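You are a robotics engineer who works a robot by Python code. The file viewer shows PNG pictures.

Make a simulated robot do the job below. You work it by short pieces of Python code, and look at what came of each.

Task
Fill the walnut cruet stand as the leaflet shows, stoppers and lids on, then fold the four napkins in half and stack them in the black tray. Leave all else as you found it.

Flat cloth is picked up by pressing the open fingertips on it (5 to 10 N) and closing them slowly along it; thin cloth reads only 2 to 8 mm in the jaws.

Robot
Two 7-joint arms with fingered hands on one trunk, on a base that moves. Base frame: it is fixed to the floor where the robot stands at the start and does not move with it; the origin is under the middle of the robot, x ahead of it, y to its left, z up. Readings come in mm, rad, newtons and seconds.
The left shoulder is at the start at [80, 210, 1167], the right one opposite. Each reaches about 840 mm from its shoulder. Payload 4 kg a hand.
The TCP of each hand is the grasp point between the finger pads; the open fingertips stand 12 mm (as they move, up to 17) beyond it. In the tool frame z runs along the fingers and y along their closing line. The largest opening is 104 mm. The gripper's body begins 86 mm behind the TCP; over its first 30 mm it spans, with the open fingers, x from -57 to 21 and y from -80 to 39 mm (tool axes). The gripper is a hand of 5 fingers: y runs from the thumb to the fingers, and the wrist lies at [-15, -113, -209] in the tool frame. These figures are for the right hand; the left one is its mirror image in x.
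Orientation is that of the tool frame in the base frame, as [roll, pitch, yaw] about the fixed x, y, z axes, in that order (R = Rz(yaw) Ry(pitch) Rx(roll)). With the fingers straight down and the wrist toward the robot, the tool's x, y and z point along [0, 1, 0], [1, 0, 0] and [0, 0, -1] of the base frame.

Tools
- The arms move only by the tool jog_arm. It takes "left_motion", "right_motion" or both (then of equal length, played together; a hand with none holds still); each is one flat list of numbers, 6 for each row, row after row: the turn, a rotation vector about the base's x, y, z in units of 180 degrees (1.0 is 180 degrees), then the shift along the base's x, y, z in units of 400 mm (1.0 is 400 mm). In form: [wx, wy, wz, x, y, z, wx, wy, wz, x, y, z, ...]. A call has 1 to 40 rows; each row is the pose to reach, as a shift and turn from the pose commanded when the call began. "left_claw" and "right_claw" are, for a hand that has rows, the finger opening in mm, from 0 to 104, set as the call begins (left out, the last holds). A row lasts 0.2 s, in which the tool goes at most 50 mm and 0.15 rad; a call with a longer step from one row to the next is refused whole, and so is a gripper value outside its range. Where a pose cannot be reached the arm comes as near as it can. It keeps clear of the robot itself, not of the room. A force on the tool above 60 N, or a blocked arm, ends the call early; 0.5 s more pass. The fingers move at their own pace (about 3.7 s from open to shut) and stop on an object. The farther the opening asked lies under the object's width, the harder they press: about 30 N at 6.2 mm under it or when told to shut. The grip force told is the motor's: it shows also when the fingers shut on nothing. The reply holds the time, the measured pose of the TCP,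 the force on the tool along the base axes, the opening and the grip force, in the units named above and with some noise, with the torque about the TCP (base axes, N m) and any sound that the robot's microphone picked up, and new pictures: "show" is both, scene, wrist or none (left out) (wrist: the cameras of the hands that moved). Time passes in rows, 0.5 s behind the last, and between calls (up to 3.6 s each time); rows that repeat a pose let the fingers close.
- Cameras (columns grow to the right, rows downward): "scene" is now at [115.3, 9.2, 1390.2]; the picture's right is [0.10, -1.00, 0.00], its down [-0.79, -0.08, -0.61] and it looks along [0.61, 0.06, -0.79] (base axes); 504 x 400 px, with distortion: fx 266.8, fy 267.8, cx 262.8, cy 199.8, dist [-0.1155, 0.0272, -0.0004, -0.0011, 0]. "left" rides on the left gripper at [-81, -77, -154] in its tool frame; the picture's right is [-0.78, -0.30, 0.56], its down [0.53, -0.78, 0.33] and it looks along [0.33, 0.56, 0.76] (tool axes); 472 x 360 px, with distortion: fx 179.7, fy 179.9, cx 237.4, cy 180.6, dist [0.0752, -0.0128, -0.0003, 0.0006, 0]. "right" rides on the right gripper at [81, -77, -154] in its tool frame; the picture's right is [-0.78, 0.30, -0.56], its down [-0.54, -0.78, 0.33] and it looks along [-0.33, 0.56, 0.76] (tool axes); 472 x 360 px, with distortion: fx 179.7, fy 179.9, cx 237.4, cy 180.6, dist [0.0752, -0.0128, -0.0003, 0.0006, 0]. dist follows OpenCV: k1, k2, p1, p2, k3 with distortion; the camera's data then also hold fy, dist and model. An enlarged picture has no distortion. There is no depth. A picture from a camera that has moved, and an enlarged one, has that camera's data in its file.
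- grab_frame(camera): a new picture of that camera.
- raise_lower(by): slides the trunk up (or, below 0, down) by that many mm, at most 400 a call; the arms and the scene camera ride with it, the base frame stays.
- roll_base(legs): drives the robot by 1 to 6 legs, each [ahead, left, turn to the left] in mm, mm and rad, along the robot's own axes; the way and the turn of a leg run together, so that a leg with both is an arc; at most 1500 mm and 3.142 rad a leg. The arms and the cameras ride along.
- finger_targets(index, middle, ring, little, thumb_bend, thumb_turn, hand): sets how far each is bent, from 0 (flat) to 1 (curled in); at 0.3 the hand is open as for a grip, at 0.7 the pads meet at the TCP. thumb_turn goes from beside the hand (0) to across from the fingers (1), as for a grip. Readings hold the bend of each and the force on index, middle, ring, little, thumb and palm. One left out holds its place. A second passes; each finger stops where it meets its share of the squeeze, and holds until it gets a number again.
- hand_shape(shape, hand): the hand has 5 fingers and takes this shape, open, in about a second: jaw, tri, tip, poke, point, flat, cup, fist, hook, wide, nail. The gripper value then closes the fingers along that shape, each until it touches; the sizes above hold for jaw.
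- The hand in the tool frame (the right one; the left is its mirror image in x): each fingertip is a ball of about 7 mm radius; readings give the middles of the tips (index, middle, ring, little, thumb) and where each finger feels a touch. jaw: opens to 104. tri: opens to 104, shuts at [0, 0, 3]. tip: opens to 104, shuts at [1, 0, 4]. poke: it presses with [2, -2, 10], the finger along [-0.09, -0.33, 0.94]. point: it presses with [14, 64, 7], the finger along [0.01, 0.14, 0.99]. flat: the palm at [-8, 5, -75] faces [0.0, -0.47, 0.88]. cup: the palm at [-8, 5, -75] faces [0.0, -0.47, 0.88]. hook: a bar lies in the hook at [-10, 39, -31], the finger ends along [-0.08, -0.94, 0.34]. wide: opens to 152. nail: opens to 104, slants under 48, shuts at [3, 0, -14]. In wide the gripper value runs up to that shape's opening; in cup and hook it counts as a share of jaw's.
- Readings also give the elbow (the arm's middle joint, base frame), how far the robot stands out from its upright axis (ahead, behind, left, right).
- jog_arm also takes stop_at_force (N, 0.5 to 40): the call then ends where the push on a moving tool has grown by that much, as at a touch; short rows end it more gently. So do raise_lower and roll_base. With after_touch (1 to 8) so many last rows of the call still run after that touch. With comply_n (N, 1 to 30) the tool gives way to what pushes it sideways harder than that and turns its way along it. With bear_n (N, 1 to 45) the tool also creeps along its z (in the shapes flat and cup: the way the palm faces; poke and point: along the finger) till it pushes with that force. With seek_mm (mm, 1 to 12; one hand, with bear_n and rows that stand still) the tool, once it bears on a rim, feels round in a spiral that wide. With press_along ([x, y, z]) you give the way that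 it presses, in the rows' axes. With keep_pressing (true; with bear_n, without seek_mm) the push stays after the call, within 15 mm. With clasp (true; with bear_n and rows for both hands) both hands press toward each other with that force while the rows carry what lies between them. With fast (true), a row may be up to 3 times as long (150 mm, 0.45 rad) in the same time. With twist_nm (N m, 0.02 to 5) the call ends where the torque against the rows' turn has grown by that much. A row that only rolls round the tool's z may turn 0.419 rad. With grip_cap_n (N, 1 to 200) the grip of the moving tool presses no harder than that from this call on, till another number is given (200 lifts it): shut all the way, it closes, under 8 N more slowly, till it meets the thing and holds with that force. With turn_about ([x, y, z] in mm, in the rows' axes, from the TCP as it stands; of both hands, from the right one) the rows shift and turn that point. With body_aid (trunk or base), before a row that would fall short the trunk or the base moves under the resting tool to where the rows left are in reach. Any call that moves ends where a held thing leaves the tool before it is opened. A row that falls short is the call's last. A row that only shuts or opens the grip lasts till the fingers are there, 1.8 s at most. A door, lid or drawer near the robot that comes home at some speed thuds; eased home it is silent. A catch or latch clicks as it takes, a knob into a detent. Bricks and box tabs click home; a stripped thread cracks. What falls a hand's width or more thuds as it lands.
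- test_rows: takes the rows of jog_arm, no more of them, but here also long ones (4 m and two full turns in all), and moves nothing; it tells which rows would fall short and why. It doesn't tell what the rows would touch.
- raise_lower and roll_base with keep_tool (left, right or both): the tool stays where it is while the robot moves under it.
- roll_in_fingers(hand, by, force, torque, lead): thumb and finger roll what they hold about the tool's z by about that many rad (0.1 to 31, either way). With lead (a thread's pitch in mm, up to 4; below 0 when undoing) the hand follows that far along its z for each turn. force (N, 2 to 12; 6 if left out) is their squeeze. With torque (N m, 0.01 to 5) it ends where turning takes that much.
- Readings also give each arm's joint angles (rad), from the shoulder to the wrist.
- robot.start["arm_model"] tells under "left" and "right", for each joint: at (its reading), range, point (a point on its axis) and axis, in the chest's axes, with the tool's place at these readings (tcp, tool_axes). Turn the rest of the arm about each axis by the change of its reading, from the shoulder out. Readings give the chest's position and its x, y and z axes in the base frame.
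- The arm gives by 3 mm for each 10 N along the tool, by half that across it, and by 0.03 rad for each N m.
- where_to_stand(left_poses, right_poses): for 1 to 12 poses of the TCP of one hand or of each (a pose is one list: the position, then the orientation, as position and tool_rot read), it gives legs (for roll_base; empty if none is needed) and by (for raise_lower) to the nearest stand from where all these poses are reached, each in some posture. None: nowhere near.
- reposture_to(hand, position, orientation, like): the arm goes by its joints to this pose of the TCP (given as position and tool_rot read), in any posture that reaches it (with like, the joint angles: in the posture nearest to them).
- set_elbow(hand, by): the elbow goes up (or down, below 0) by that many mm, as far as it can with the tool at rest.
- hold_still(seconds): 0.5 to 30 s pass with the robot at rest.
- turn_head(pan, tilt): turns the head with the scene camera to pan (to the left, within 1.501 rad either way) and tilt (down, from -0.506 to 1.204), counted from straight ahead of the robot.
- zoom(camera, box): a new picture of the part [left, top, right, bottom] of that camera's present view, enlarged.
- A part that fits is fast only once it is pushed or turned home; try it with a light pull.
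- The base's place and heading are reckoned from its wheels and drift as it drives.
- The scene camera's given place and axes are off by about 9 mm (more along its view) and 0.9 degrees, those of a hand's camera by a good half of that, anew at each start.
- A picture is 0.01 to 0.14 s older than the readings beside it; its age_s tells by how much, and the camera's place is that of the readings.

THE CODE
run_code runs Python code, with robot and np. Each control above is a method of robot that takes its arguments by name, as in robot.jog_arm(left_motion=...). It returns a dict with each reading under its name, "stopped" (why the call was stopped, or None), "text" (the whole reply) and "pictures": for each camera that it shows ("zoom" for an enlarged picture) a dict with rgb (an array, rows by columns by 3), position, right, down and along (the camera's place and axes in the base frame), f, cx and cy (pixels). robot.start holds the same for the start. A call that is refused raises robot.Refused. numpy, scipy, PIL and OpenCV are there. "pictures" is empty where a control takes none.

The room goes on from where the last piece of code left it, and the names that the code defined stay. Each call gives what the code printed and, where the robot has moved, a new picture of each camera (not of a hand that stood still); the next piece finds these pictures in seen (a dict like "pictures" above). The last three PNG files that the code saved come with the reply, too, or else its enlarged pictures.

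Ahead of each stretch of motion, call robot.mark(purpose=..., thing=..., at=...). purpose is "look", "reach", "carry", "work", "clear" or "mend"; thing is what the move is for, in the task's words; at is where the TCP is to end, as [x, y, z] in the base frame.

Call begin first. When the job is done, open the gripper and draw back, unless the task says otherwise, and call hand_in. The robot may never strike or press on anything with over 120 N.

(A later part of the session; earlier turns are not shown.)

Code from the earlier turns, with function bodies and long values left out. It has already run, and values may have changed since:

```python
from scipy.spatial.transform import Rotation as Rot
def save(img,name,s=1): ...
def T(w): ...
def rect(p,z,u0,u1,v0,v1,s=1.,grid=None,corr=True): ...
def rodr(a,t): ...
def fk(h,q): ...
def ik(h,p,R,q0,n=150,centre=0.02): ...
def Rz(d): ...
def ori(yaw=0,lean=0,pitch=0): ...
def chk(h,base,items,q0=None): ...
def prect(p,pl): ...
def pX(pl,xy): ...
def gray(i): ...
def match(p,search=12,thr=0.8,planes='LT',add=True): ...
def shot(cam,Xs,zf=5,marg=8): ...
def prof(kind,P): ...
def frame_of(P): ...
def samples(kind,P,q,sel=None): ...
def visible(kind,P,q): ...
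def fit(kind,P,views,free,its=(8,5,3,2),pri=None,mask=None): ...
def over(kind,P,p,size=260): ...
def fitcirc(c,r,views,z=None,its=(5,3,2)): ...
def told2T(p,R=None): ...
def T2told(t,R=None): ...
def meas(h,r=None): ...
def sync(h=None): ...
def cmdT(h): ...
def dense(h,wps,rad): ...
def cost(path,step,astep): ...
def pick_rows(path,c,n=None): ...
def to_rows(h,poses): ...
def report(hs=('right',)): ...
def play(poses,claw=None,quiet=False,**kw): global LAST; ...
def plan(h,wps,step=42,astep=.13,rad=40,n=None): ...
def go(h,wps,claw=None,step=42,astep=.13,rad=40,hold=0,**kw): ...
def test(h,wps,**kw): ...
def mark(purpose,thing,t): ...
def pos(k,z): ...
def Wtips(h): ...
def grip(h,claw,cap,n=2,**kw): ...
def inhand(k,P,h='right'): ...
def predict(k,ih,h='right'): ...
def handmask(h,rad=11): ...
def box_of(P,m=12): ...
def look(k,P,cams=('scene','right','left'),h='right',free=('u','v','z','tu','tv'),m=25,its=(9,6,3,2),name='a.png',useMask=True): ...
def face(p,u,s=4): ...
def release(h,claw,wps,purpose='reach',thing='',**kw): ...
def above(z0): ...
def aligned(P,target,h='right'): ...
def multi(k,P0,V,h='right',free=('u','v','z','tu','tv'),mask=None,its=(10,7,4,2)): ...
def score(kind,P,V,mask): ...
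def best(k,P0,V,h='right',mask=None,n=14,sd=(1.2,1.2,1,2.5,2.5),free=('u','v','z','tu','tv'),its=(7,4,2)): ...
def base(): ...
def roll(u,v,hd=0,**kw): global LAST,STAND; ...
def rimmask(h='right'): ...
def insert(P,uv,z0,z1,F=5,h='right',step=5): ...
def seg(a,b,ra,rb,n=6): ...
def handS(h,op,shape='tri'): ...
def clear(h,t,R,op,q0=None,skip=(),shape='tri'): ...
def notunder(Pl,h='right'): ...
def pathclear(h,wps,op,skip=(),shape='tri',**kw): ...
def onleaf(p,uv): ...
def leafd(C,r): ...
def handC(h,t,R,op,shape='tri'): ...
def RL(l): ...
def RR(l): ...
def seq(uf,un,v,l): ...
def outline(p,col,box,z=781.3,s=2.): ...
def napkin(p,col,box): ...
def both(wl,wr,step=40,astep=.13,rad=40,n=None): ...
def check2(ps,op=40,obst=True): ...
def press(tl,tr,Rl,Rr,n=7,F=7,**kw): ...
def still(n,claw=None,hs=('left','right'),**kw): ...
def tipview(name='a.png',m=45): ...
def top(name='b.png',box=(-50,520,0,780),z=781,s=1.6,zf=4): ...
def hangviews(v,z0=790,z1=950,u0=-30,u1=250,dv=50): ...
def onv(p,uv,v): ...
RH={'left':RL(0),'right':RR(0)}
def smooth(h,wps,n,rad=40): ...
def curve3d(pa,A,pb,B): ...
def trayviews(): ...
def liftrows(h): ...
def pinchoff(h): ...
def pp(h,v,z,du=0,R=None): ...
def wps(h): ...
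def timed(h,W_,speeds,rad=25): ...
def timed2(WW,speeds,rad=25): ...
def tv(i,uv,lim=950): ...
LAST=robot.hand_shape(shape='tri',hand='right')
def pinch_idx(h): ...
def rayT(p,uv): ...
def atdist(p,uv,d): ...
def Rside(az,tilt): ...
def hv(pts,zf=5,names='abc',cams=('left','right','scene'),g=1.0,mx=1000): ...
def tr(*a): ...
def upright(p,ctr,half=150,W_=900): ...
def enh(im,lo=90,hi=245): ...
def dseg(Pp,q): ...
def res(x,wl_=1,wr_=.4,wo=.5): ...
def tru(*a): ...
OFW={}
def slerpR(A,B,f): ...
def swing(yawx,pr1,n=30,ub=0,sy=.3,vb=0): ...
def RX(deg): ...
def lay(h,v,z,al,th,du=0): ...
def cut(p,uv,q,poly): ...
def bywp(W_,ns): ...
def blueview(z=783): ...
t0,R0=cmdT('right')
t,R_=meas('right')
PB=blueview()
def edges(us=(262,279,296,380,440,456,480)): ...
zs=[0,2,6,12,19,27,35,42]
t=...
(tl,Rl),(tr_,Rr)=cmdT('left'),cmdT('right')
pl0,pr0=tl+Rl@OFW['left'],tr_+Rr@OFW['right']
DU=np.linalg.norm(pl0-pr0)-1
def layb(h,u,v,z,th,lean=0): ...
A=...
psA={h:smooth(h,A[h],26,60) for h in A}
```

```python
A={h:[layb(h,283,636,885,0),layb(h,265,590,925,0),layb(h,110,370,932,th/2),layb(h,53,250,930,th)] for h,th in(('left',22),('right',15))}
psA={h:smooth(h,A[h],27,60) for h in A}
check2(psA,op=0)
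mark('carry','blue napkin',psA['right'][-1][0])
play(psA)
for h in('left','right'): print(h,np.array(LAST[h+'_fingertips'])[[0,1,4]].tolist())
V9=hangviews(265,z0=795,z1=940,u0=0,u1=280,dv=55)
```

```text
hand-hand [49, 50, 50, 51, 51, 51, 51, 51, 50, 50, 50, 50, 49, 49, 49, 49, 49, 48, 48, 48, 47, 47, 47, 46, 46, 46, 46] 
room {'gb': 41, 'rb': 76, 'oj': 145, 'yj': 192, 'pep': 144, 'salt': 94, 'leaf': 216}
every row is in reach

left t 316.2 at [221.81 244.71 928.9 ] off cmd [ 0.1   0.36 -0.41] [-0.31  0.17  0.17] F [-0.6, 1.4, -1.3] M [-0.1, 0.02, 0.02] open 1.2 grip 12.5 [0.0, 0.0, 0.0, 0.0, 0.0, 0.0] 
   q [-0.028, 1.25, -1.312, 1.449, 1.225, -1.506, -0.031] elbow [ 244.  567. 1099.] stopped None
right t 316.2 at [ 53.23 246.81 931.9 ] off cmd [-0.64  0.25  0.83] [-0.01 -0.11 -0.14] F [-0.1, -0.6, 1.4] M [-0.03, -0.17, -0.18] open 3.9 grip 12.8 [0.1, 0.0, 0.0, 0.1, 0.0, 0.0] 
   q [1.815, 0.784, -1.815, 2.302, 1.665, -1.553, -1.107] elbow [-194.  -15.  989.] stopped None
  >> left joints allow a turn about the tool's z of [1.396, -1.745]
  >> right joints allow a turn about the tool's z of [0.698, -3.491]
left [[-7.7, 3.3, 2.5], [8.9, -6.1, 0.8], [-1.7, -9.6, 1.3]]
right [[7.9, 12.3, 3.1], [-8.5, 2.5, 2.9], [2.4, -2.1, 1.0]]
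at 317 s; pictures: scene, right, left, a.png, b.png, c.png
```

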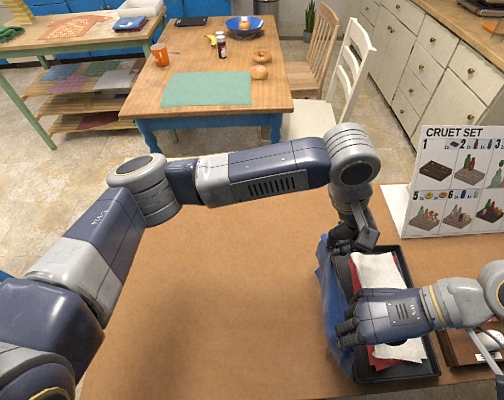

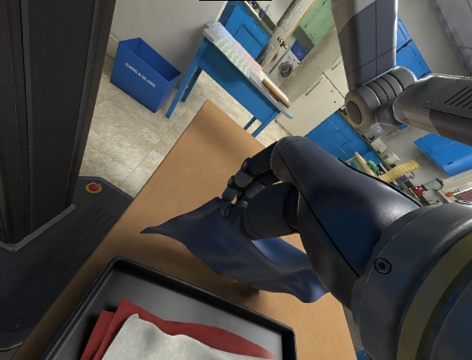

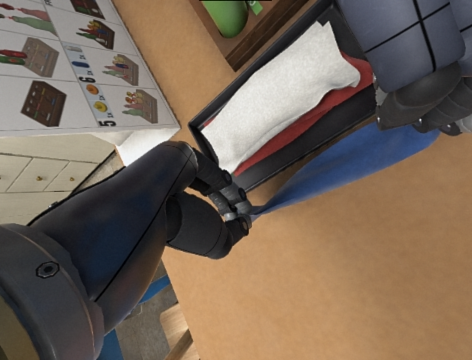

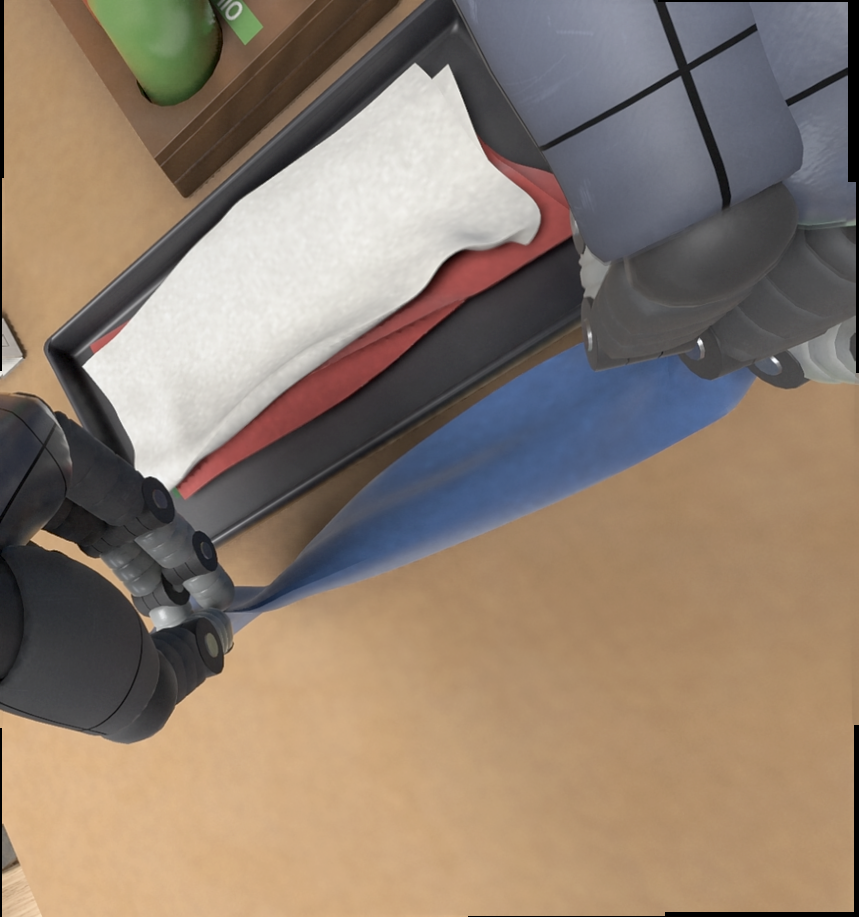

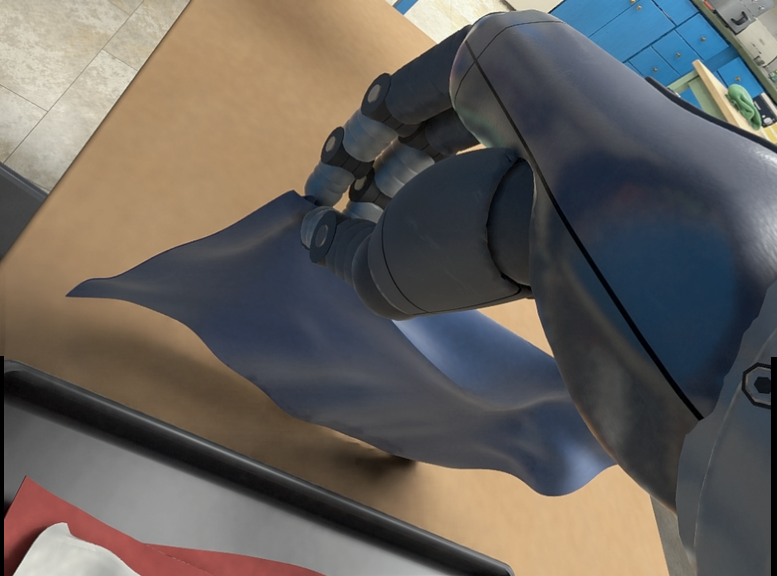

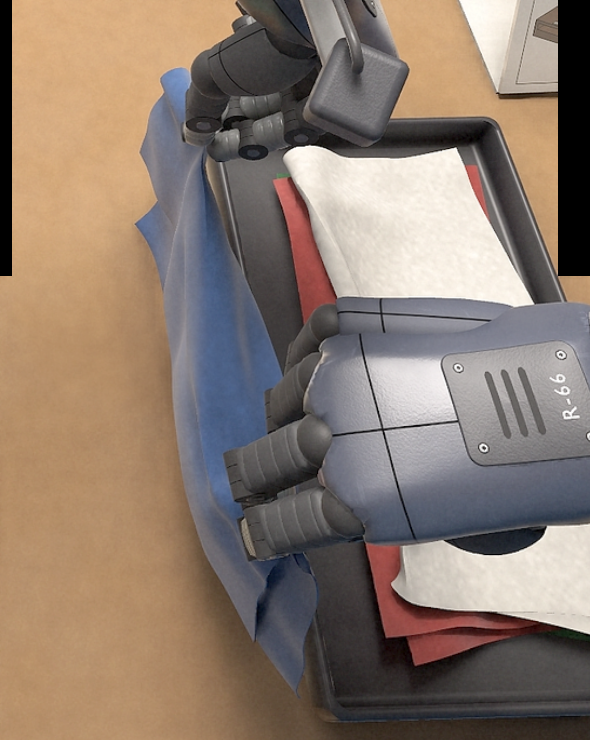

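```python
pts=[(u,v,z) for u in(0,285) for v in(235,300) for z in(795,940)]
pS=shot('scene',pts,6,4);pR=shot('right',pts,4,4);pL=shot('left',pts,4,4)
for p,n in((pL,'a'),(pR,'b'),(pS,'c')):
    p['s']=min(1.3,1100/max(p['rgb'].shape));save(255*(p['rgb']/255.)**.65,n+'.png',p['s']);print(p['s'])
a,b,c=V9;sa,sb,sc_=[min(1,1000/max(p['rgb'].shape)) for p in V9]
print('near right',tr((b,(66,296),sb),(c,(296,696),sc_)))
for h in('left','right'): print(h,meas(h)[0]+meas(h)[1]@OFW[h])
```

```text
0.9590235396687009
1.1410788381742738
1.0
near right (array([ -3.46, 231.92, 831.09]), [np.float64(0.0), np.float64(0.0)])
left [221.24 250.36 929.56]
right [ 52.37 250.26 930.83]
at 317 s; pictures: a.png, b.png, c.png
```

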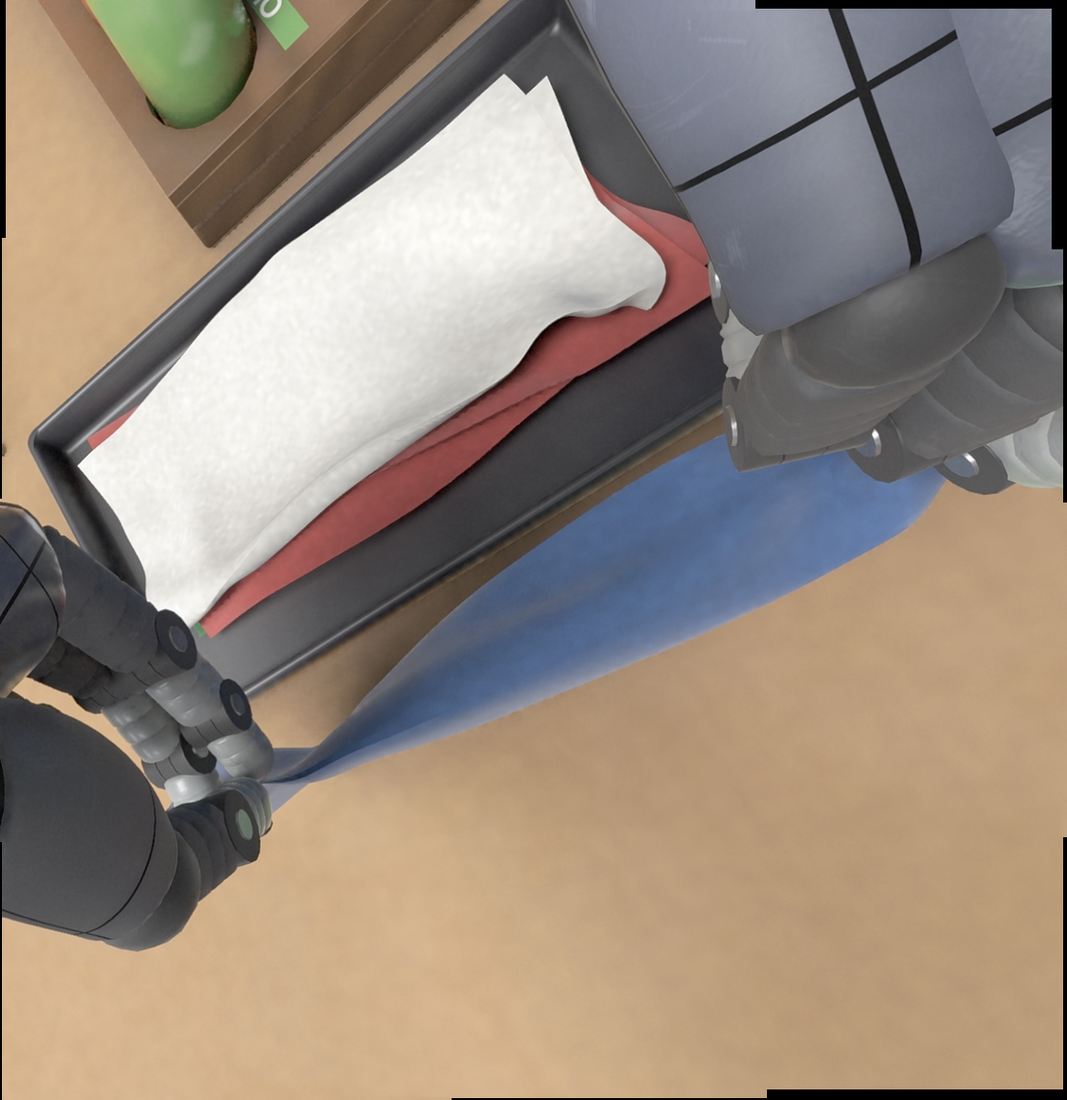

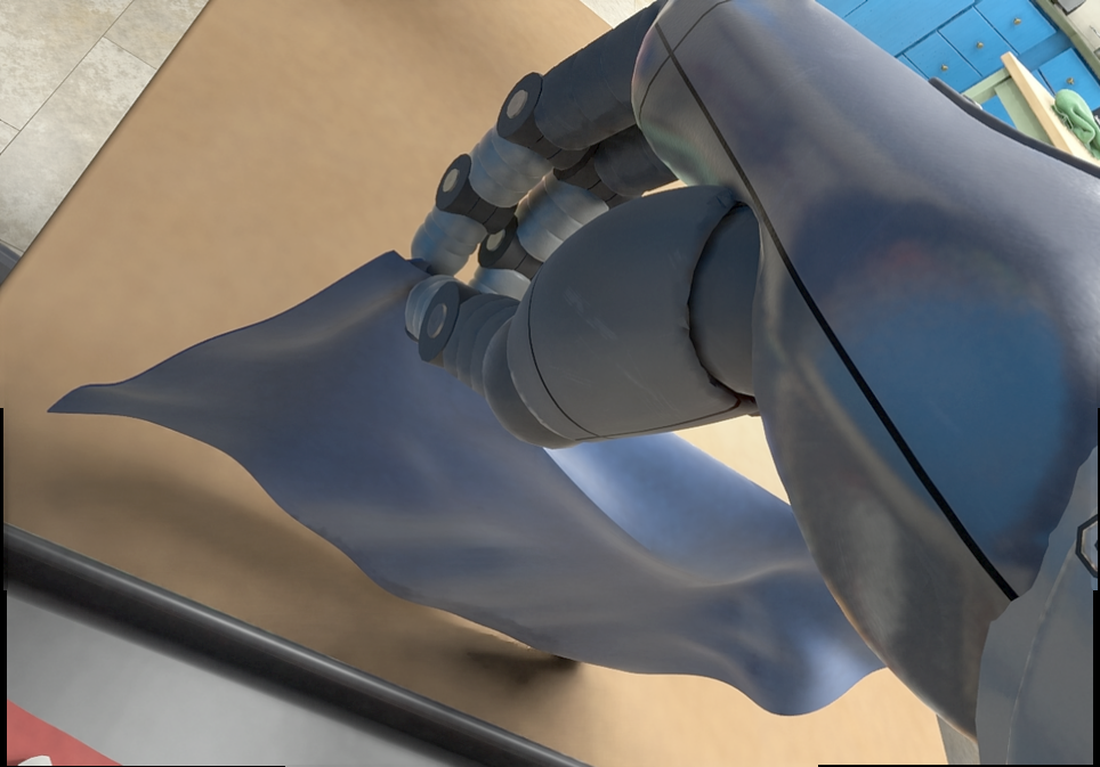

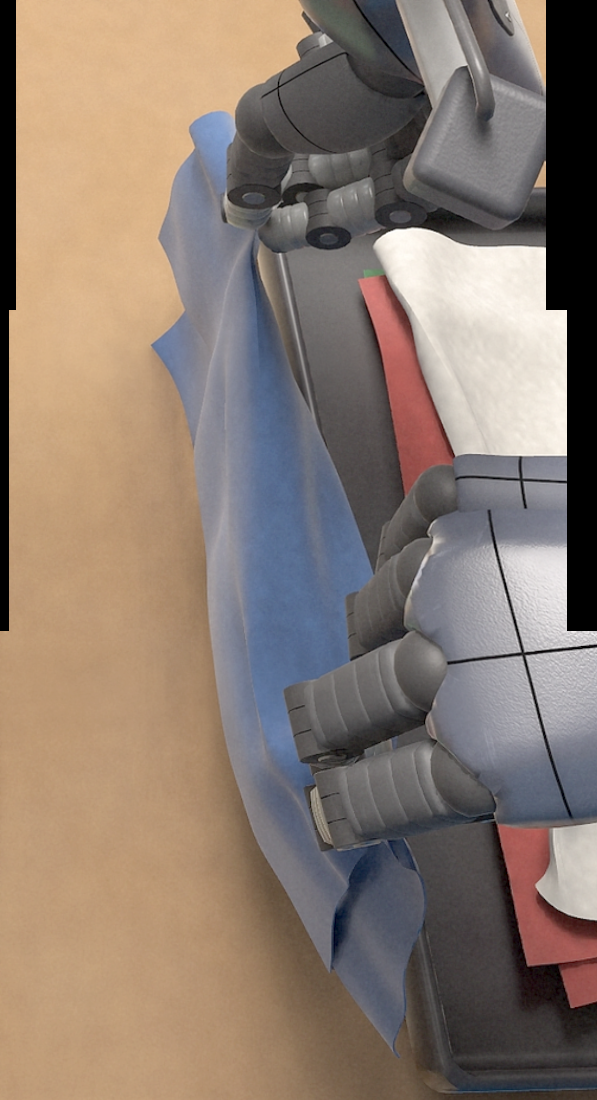

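```python
def at(p,uv,zs):
    o,v=rayT(p,np.array(uv)/p['s']);return [np.round(o+v*(z-o[2])/v[2]).tolist() for z in zs]
for uv in[(152,345),(159,238),(190,127),(230,113),(331,970),(397,1056)]: print('S',uv,at(pS,uv,(785,810,835,860,900)))
for uv in[(575,662),(500,640),(420,602),(790,715),(884,668),(700,678),(300,520),(230,458)]: print('R',uv,at(pR,uv,(781,810,835,860)))
for uv in[(900,532),(700,633),(500,718),(330,778),(275,812)]: print('L',uv,at(pL,uv,(810,835,860,890)))
pS2=shot('scene',[(u,v,z) for u in(150,290) for v in(235,300) for z in(785,930)],6,2);pS2['s']=min(2,1000/max(pS2['rgb'].shape));save(255*(pS2['rgb']/255.)**.8,'c.png',pS2['s'])
pR2=shot('right',[(u,v,z) for u in(120,290) for v in(235,290) for z in(780,900)],6,2);pR2['s']=min(2,1000/max(pR2['rgb'].shape));save(255*(pR2['rgb']/255.)**.55,'b.png',pR2['s'])
```

```text
S (152, 345) [[233.0, 260.0, 785.0], [223.0, 265.0, 810.0], [213.0, 271.0, 835.0], [203.0, 276.0, 860.0], [187.0, 285.0, 900.0]]
S (159, 238) [[279.0, 250.0, 785.0], [268.0, 256.0, 810.0], [256.0, 262.0, 835.0], [244.0, 267.0, 860.0], [225.0, 276.0, 900.0]]
S (190, 127) [[332.0, 228.0, 785.0], [318.0, 235.0, 810.0], [304.0, 241.0, 835.0], [290.0, 248.0, 860.0], [268.0, 259.0, 900.0]]
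S (230, 113) [[339.0, 209.0, 785.0], [324.0, 217.0, 810.0], [310.0, 224.0, 835.0], [296.0, 231.0, 860.0], [273.0, 243.0, 900.0]]
S (331, 970) [[20.0, 234.0, 785.0], [19.0, 240.0, 810.0], [17.0, 247.0, 835.0], [16.0, 253.0, 860.0], [14.0, 263.0, 900.0]]
S (397, 1056) [[-3.0, 218.0, 785.0], [-4.0, 225.0, 810.0], [-4.0, 232.0, 835.0], [-5.0, 239.0, 860.0], [-5.0, 250.0, 900.0]]
R (575, 662) [[229.0, 252.0, 781.0], [203.0, 239.0, 810.0], [181.0, 228.0, 835.0], [158.0, 217.0, 860.0]]
R (500, 640) [[190.0, 248.0, 781.0], [168.0, 235.0, 810.0], [149.0, 224.0, 835.0], [130.0, 214.0, 860.0]]
R (420, 602) [[150.0, 248.0, 781.0], [132.0, 236.0, 810.0], [117.0, 225.0, 835.0], [102.0, 214.0, 860.0]]
R (790, 715) [[371.0, 271.0, 781.0], [330.0, 257.0, 810.0], [294.0, 244.0, 835.0], [259.0, 231.0, 860.0]]
R (884, 668) [[465.0, 321.0, 781.0], [414.0, 301.0, 810.0], [370.0, 283.0, 835.0], [326.0, 266.0, 860.0]]
R (700, 678) [[306.0, 269.0, 781.0], [272.0, 254.0, 810.0], [242.0, 241.0, 835.0], [213.0, 229.0, 860.0]]
R (300, 520) [[94.0, 257.0, 781.0], [82.0, 244.0, 810.0], [72.0, 232.0, 835.0], [61.0, 221.0, 860.0]]
R (230, 458) [[62.0, 267.0, 781.0], [53.0, 252.0, 810.0], [46.0, 240.0, 835.0], [38.0, 227.0, 860.0]]
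L (900, 532) [[28.0, 279.0, 810.0], [38.0, 277.0, 835.0], [49.0, 275.0, 860.0], [61.0, 273.0, 890.0]]
L (700, 633) [[90.0, 277.0, 810.0], [95.0, 276.0, 835.0], [100.0, 274.0, 860.0], [105.0, 272.0, 890.0]]
L (500, 718) [[162.0, 271.0, 810.0], [160.0, 269.0, 835.0], [159.0, 268.0, 860.0], [157.0, 267.0, 890.0]]
L (330, 778) [[233.0, 259.0, 810.0], [225.0, 259.0, 835.0], [218.0, 259.0, 860.0], [209.0, 258.0, 890.0]]
L (275, 812) [[263.0, 260.0, 810.0], [252.0, 260.0, 835.0], [242.0, 260.0, 860.0], [230.0, 259.0, 890.0]]
at 317 s; pictures: c.png, b.png
```

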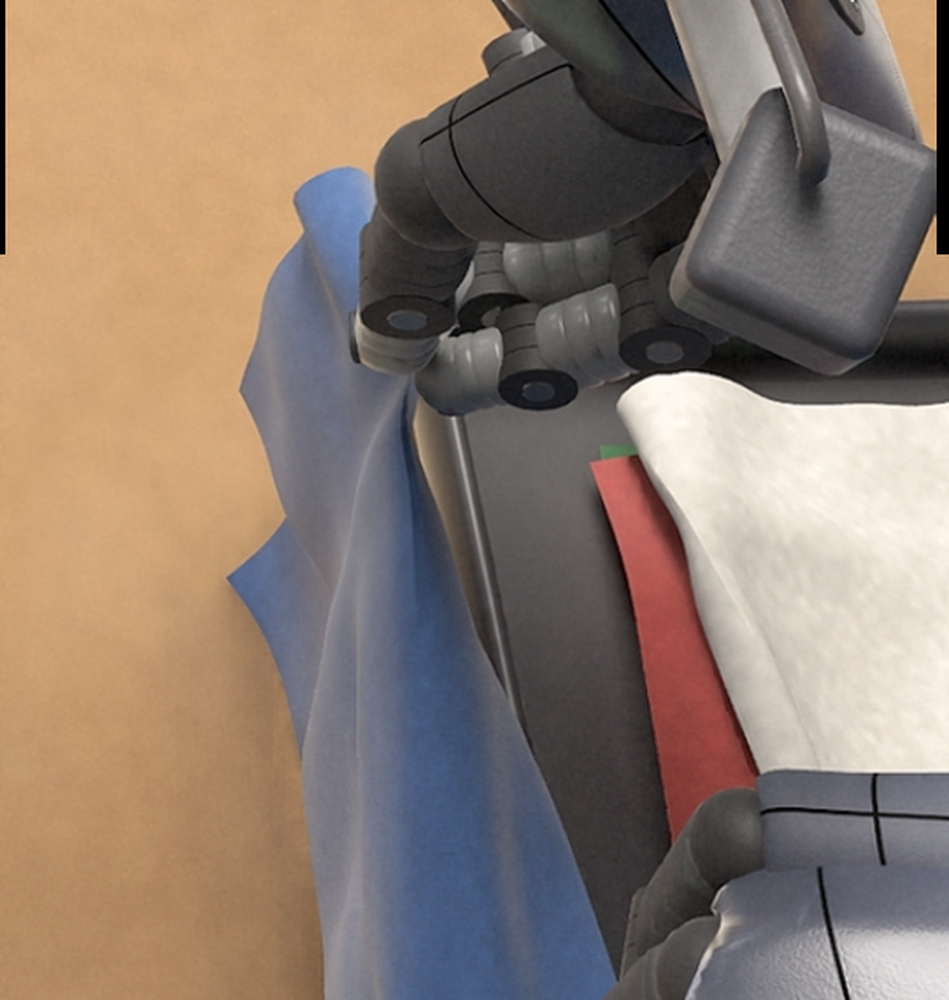

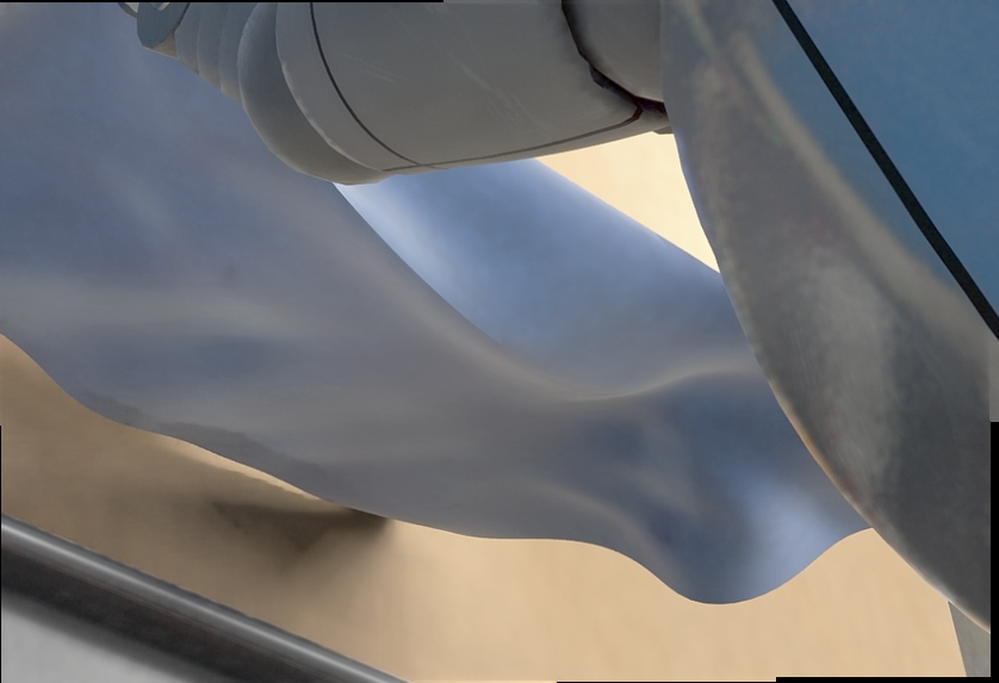

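```python
def RYt(deg): return Rot.from_euler('y',deg,degrees=True).as_matrix()
def two(un,vn,zn,vf,zf,thl,thr,ll,lr,D=168):
    "near pinch (un,vn,zn); the far pinch keeps its distance"
    uf=un+np.sqrt(D*D-(vf-vn)**2-(zf-zn)**2);Rl=RX(thl)@RL(ll);Rr=RX(thr)@RR(lr)
    return {'left':(np.array([uf,vf,zf])-Rl@OFW['left'],Rl),'right':(np.array([un,vn,zn],float)-Rr@OFW['right'],Rr)}
def seq(L,ns): return bywp({h:[w[h] for w in L] for h in('left','right')},ns)
print(RL(11)[:,2],RR(11)[:,2])
ps=seq([two(51,245,933,245,945,22,15,4,4),two(48,218,932,212,965,20,15,11,11)],[2,4]);check2(ps,op=0)
mark('carry','blue napkin',ps['right'][-1][0])
play(ps)
def look3(pts,zs=(4,4,6),g=.65,mx=1000):
    out=[]
    for cam,n,zf in zip(('left','right','scene'),'abc',zs):
        p=shot(cam,pts,zf,4);p['s']=min(1.3,mx/max(p['rgb'].shape));save(255*(p['rgb']/255.)**g,n+'.png',p['s']);out.append(p)
    return out
pL,pR,pS=look3([(u,v,z) for u in(0,285) for v in(175,260) for z in(800,950)])
```

```text
[ 0.19  0.   -0.98] [ 0.19 -0.   -0.98]
hand-hand [47, 48, 48, 49, 50, 51] 
room {'gb': 148, 'rb': 191, 'oj': 262, 'yj': 309, 'pep': 262, 'salt': 198, 'leaf': 215}
every row is in reach

left t 318.8 at [213.38 206.58 964.3 ] off cmd [ 0.51  0.28 -0.28] [ 0.08 -0.1  -0.08] F [0.1, 1.3, -1.2] M [-0.04, 0.16, -0.12] open 1.1 grip 13.1 [0.0, 0.0, 0.0, 0.0, 0.2, 0.1] 
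   q [-0.155, 1.356, -1.319, 1.477, 1.133, -1.515, 0.031] elbow [ 247.  529. 1129.] stopped None
right t 318.8 at [ 48.15 214.71 933.3 ] off cmd [-0.34  0.19  0.1 ] [ 0.28 -0.17 -0.07] F [-1.7, 0.6, 1.1] M [-0.19, -0.11, -0.13] open 3.9 grip 13.0 [0.0, 0.0, 0.0, 0.0, 0.1, 0.0] 
   q [1.859, 1.478, -2.066, 2.349, 2.11, -0.904, -1.653] elbow [-236.  -88. 1179.] stopped None
  >> left joints allow a turn about the tool's z of [1.571, -1.745]
  >> right joints allow a turn about the tool's z of [0.349, -2.967]
at 321 s; pictures: scene, right, left, a.png, b.png, c.png
```

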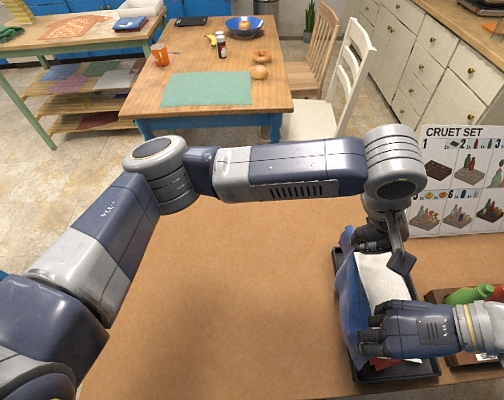

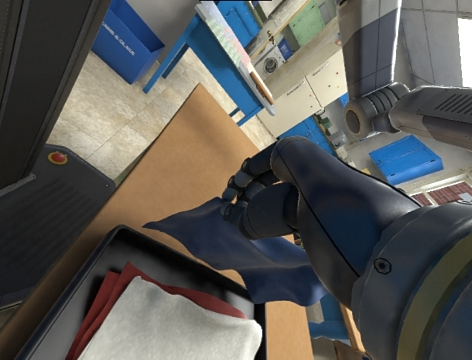

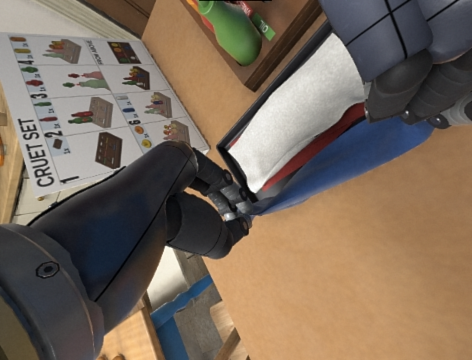

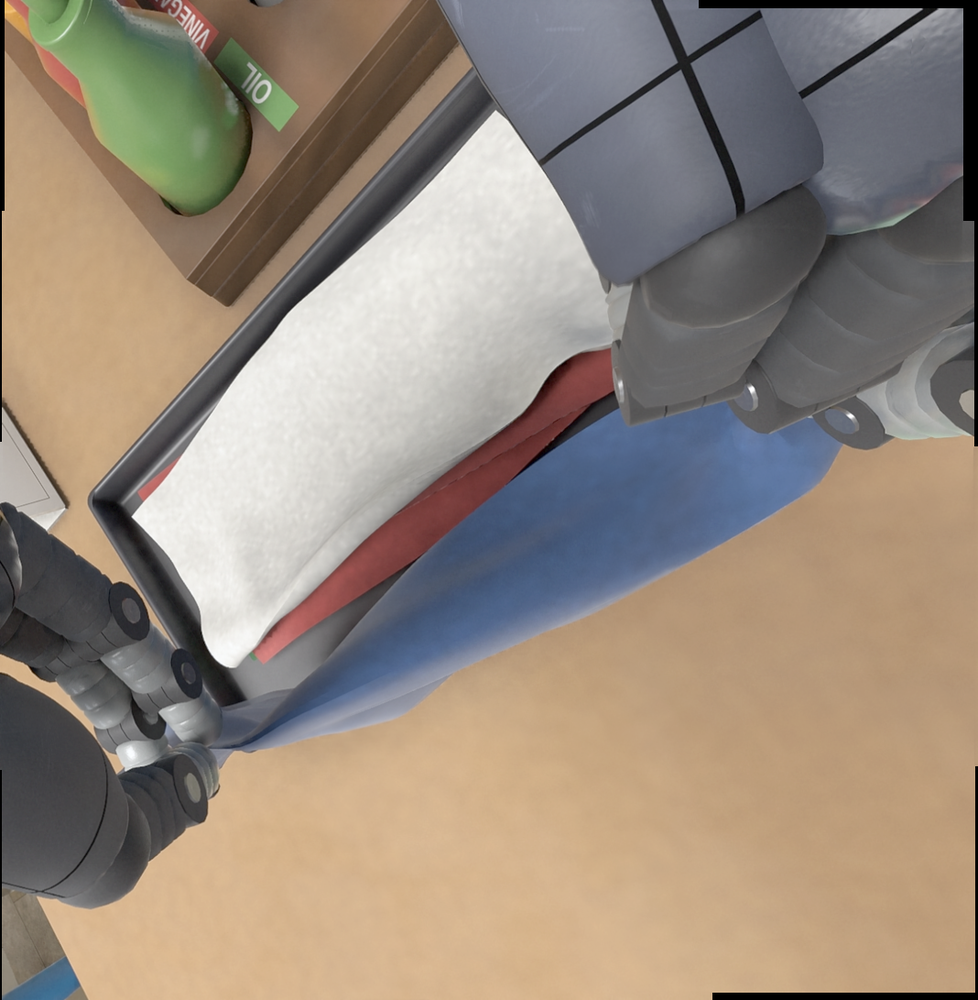

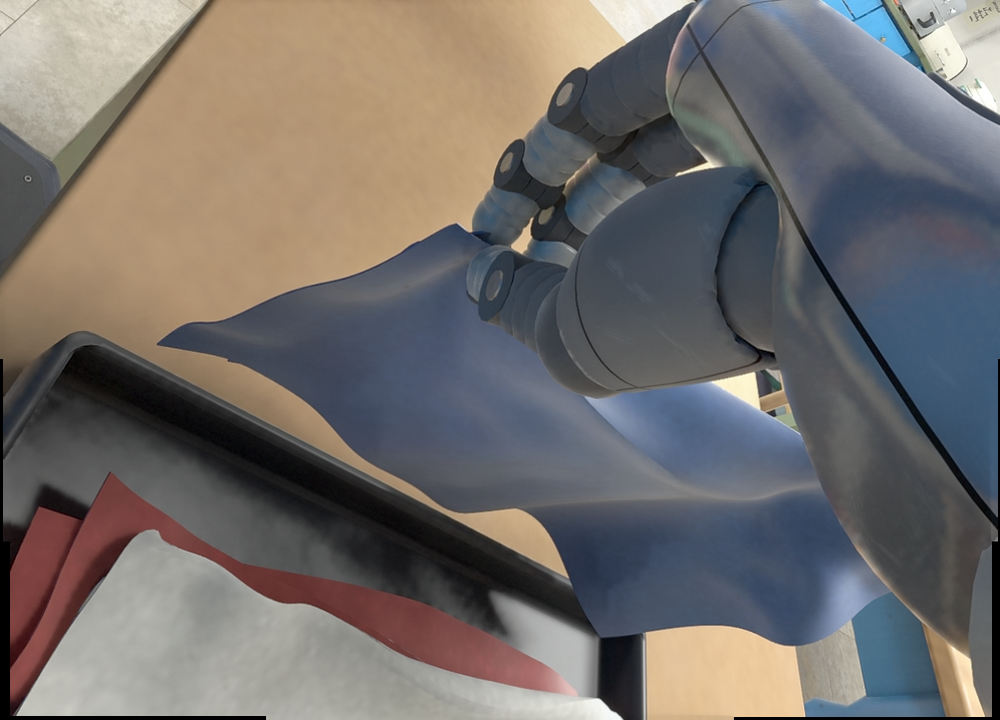

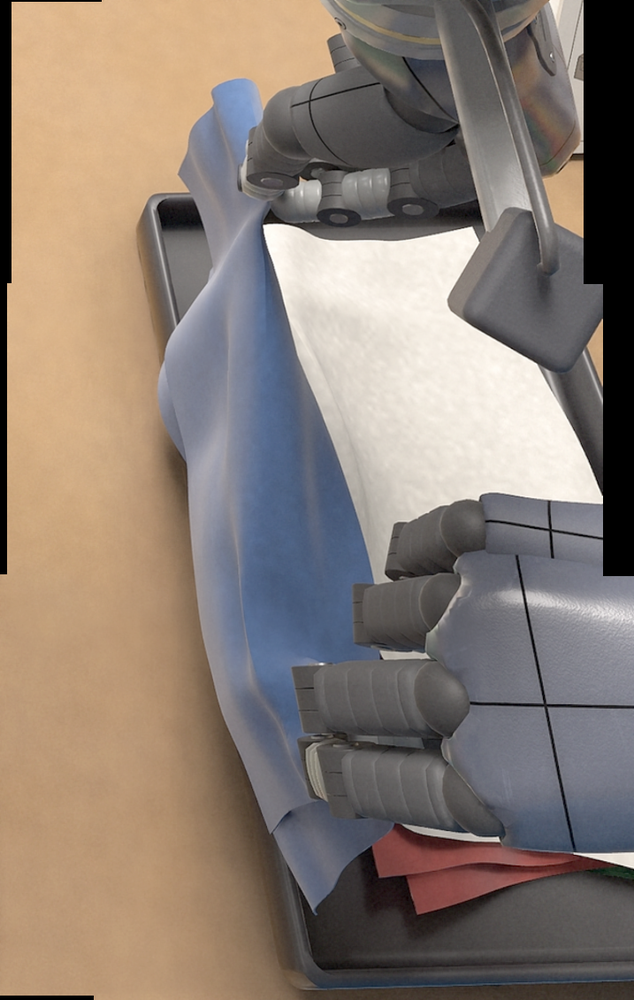

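```python
def tq(*a):
    X,e=tr(*[(p,uv,p['s']) for p,uv in a]);return X.round(1),[float(x) for x in e]
print('near right',tq((pR,(157,345)),(pS,(315,915))))
print('near left',tq((pR,(228,361)),(pS,(272,833))))
print('far right?',tq((pR,(600,637)),(pS,(208,275))),at(pR,(600,637),(805,815,825,835)))
print('far left?',tq((pL,(220,765)),(pS,(178,175))),at(pS,(178,175),(850,865,880)))
print('crease end',at(pS,(232,82),(920,935,950)))
print('bulge',tq((pL,(405,712)),(pS,(160,385))))
for uv in[(300,400),(380,470),(460,512),(530,512),(570,580),(700,627),(800,645)]: print(uv,at(pR,uv,(815,830,850,880)))
for h in('left','right'): print(h,meas(h)[0]+meas(h)[1]@OFW[h])
```

```text
near right (array([  7.7, 208.6, 825.5]), [0.7, 0.7])
near left (array([ 31.5, 216.4, 822.1]), [0.4, 0.4])
far right? (array([243.2, 190.2, 814.1]), [0.4, 0.4]) [[255.0, 194.0, 805.0], [243.0, 190.0, 815.0], [230.0, 186.0, 825.0], [217.0, 182.0, 835.0]]
far left? (array([266.2, 210.7, 865.4]), [0.1, 0.1]) [[274.0, 206.0, 850.0], [266.0, 211.0, 865.0], [259.0, 216.0, 880.0]]
crease end [[279.0, 199.0, 920.0], [269.0, 205.0, 935.0], [260.0, 211.0, 950.0]]
bulge (array([185. , 232.8, 851.5]), [4.0, 4.0])
(300, 400) [[65.0, 220.0, 815.0], [57.0, 212.0, 830.0], [47.0, 202.0, 850.0], [31.0, 186.0, 880.0]]
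(380, 470) [[106.0, 211.0, 815.0], [95.0, 204.0, 830.0], [81.0, 194.0, 850.0], [60.0, 179.0, 880.0]]
(460, 512) [[149.0, 211.0, 815.0], [135.0, 203.0, 830.0], [118.0, 194.0, 850.0], [91.0, 179.0, 880.0]]
(530, 512) [[190.0, 225.0, 815.0], [174.0, 217.0, 830.0], [152.0, 206.0, 850.0], [120.0, 189.0, 880.0]]
(570, 580) [[220.0, 206.0, 815.0], [202.0, 199.0, 830.0], [178.0, 190.0, 850.0], [142.0, 176.0, 880.0]]
(700, 627) [[328.0, 215.0, 815.0], [303.0, 207.0, 830.0], [269.0, 197.0, 850.0], [219.0, 182.0, 880.0]]
(800, 645) [[445.0, 234.0, 815.0], [412.0, 225.0, 830.0], [369.0, 213.0, 850.0], [303.0, 196.0, 880.0]]
left [213.13 212.27 964.73]
right [ 47.67 218.19 932.12]
at 321 s; pictures: none, as the robot has not moved
```

```python
ps=seq([two(50,192,926,175,962,20,15,11,11),two(50,172,916,148,953,20,14,11,11),two(50,160,912,134,944,20,13,11,11)],[3,3,2]);check2(ps,op=0)
mark('work','blue napkin',ps['right'][-1][0])
play(ps)
pL,pR,pS=look3([(u,v,z) for u in(0,285) for v in(110,215) for z in(795,930)])
```

```text
hand-hand [50, 50, 50, 50, 49, 49, 47, 44] 
room {'gb': 108, 'rb': 150, 'oj': 220, 'yj': 265, 'pep': 228, 'salt': 157, 'leaf': 162}
every row is in reach

left t 323.1 at [213.62 128.77 943.  ] off cmd [ 0.5   0.46 -0.58] [ 0.09  0.01 -0.03] F [0.3, -0.7, -1.5] M [0.2, 0.13, 0.08] open 1.1 grip 13.7 [0.0, 0.0, 0.1, 0.1, 0.1, 0.0] 
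   q [-0.401, 1.37, -1.326, 1.136, 1.11, -1.408, -0.031] elbow [ 223.  461. 1134.] stopped None
right t 323.1 at [ 49.45 156.49 913.5 ] off cmd [-1.04 -0.07  0.18] [0.32 0.1  0.01] F [0.2, 2.5, 1.4] M [-0.33, 0.16, -0.18] open 3.9 grip 13.0 [0.0, 0.0, 0.0, 0.0, 0.1, 0.0] 
   q [1.859, 1.606, -2.121, 2.192, 2.302, -0.944, -1.936] elbow [-235.  -88. 1219.] stopped None
  >> left joints allow a turn about the tool's z of [1.047, -1.571]
  >> right joints allow a turn about the tool's z of [0.175, -2.094]
at 323 s; pictures: scene, right, left, a.png, b.png, c.png
```

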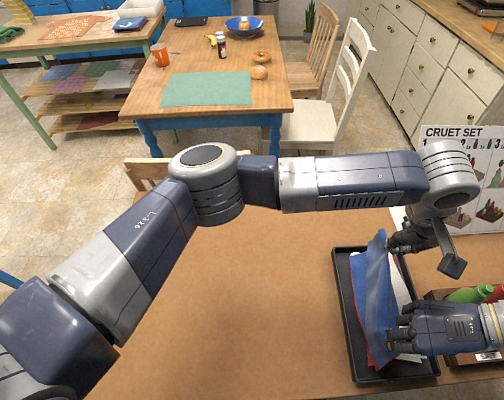

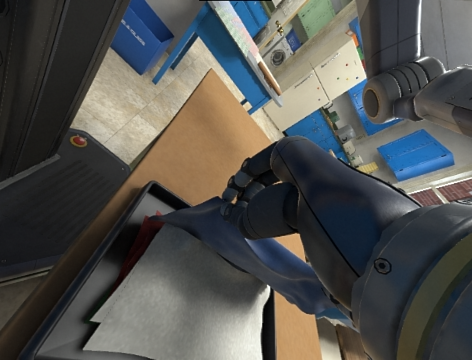

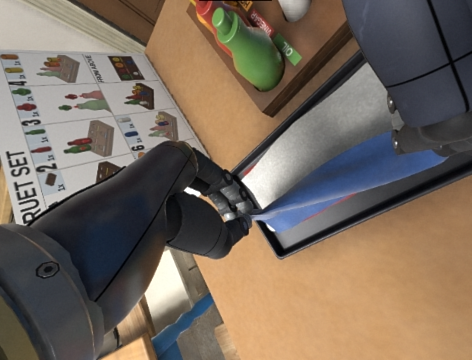

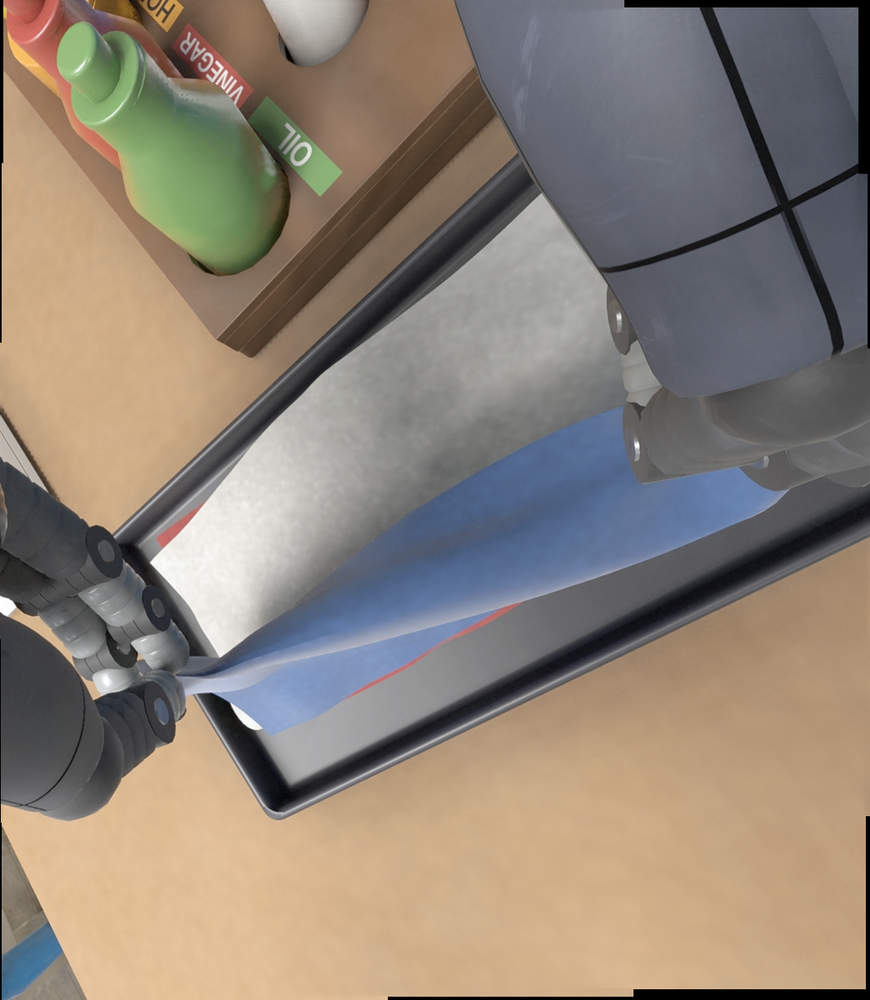

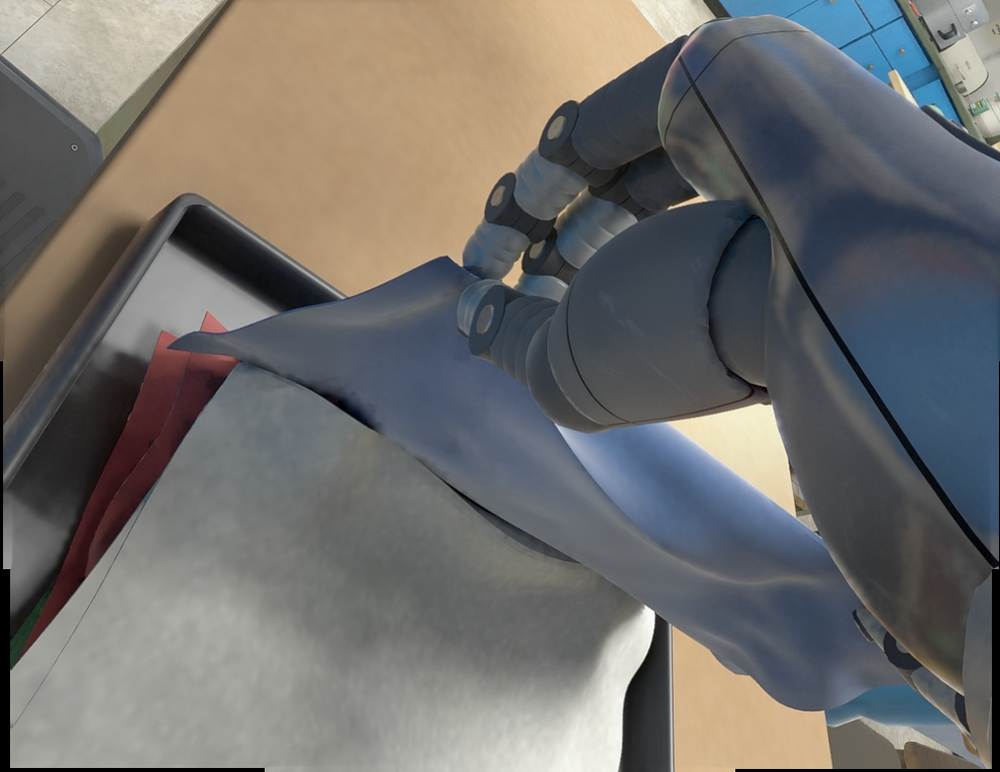

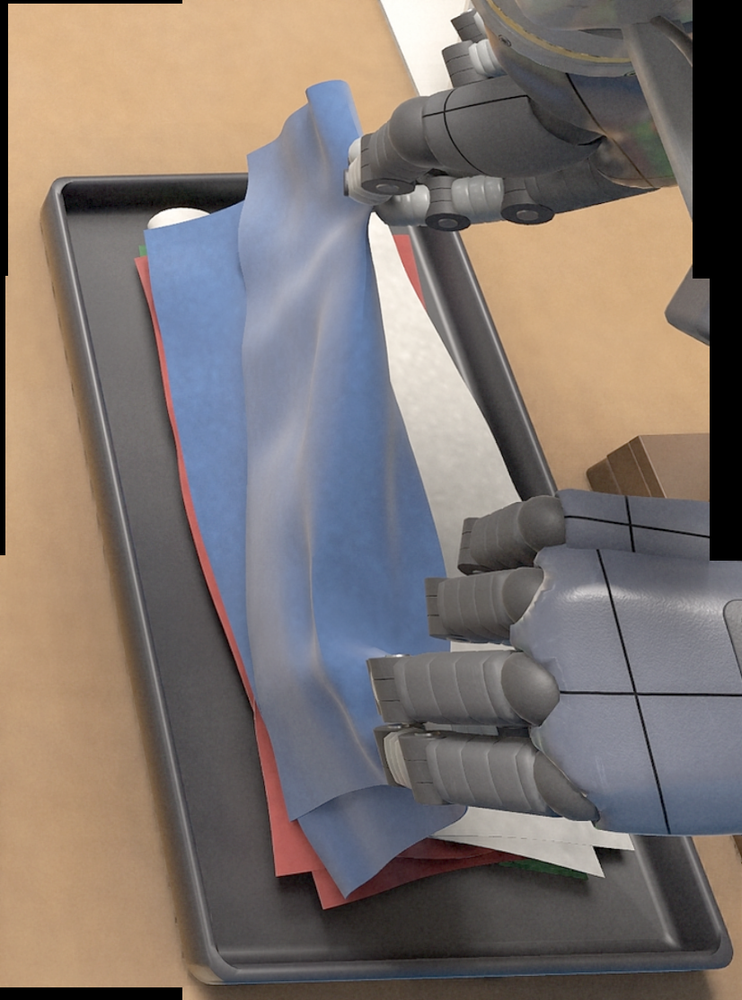

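```python
print('near right(bottom)',tq((pR,(167,348)),(pS,(345,897))))
print('near left(top)',at(pS,(290,820),(800,810,820)))
print('far bottom',tq((pL,(275,735)),(pS,(144,230))))
print('far top',at(pS,(246,153),(835,845,855)),tq((pL,(186,693)),(pS,(246,153))))
for uv in[(165,360),(182,450),(205,540),(235,630),(255,710)]: print(uv,at(pS,uv,(805,815)))
print(meas('left')[0]+meas('left')[1]@OFW['left'],meas('right')[0]+meas('right')[1]@OFW['right'])
```

```text
near right(bottom) (array([  9.9, 158.5, 805.3]), [0.3, 0.3])
near left(top) [[33.0, 169.0, 800.0], [32.0, 173.0, 810.0], [32.0, 176.0, 820.0]]
far bottom (array([256.4, 173. , 812. ]), [0.8, 0.8])
far top [[282.0, 127.0, 835.0], [277.0, 132.0, 845.0], [272.0, 136.0, 855.0]] (array([274. , 132.2, 841.1]), [4.4, 4.4])
(165, 360) [[201.0, 175.0, 805.0], [197.0, 179.0, 815.0]]
(182, 450) [[163.0, 177.0, 805.0], [160.0, 181.0, 815.0]]
(205, 540) [[128.0, 177.0, 805.0], [125.0, 180.0, 815.0]]
(235, 630) [[95.0, 174.0, 805.0], [93.0, 177.0, 815.0]]
(255, 710) [[68.0, 174.0, 805.0], [66.0, 177.0, 815.0]]
[213.37 134.46 943.43] [ 48.95 159.93 912.2 ]
at 323 s; pictures: none, as the robot has not moved
```

```python
ps=seq([two(49,169,921,150,933,20,13,10,8),two(48,178,920,168,923,20,13,8,4),two(48,179,917,174,918,20,13,8,3)],[2,3,1]);check2(ps,op=0)
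mark('work','blue napkin',ps['right'][-1][0])
play(ps)
pL,pR,pS=look3([(u,v,z) for u in(0,285) for v in(120,215) for z in(795,925)])
```

```text
hand-hand [37, 29, 29, 28, 27, 27] 
room {'gb': 112, 'rb': 154, 'oj': 225, 'yj': 271, 'pep': 235, 'salt': 163, 'leaf': 162}
every row is in reach

left t 324.9 at [216.6  168.93 916.9 ] off cmd [ 0.34  0.62 -0.66] [0.31 0.17 0.15] F [0.5, 0.7, -0.6] M [-0.02, 0.0, 0.09] open 1.1 grip 12.9 [0.1, 0.0, 0.0, 0.0, 0.0, 0.1] 
   q [-0.26, 1.3, -1.361, 1.271, 1.122, -1.391, -0.01] elbow [ 235.  501. 1114.] stopped None
right t 324.9 at [ 48.31 175.74 919.  ] off cmd [-0.46  0.16  0.77] [ 0.31 -0.18 -0.25] F [1.8, -0.1, 0.5] M [0.06, 0.12, 0.2] open 3.9 grip 13.2 [0.0, 0.1, 0.0, 0.1, 0.0, 0.0] 
   q [1.705, 1.637, -2.103, 2.197, 2.323, -0.932, -1.754] elbow [-193. -105. 1228.] stopped None
  >> left joints allow a turn about the tool's z of [1.222, -1.571]
  >> right joints allow a turn about the tool's z of [0.524, -1.571]
at 325 s; pictures: scene, right, left, a.png, b.png, c.png
```

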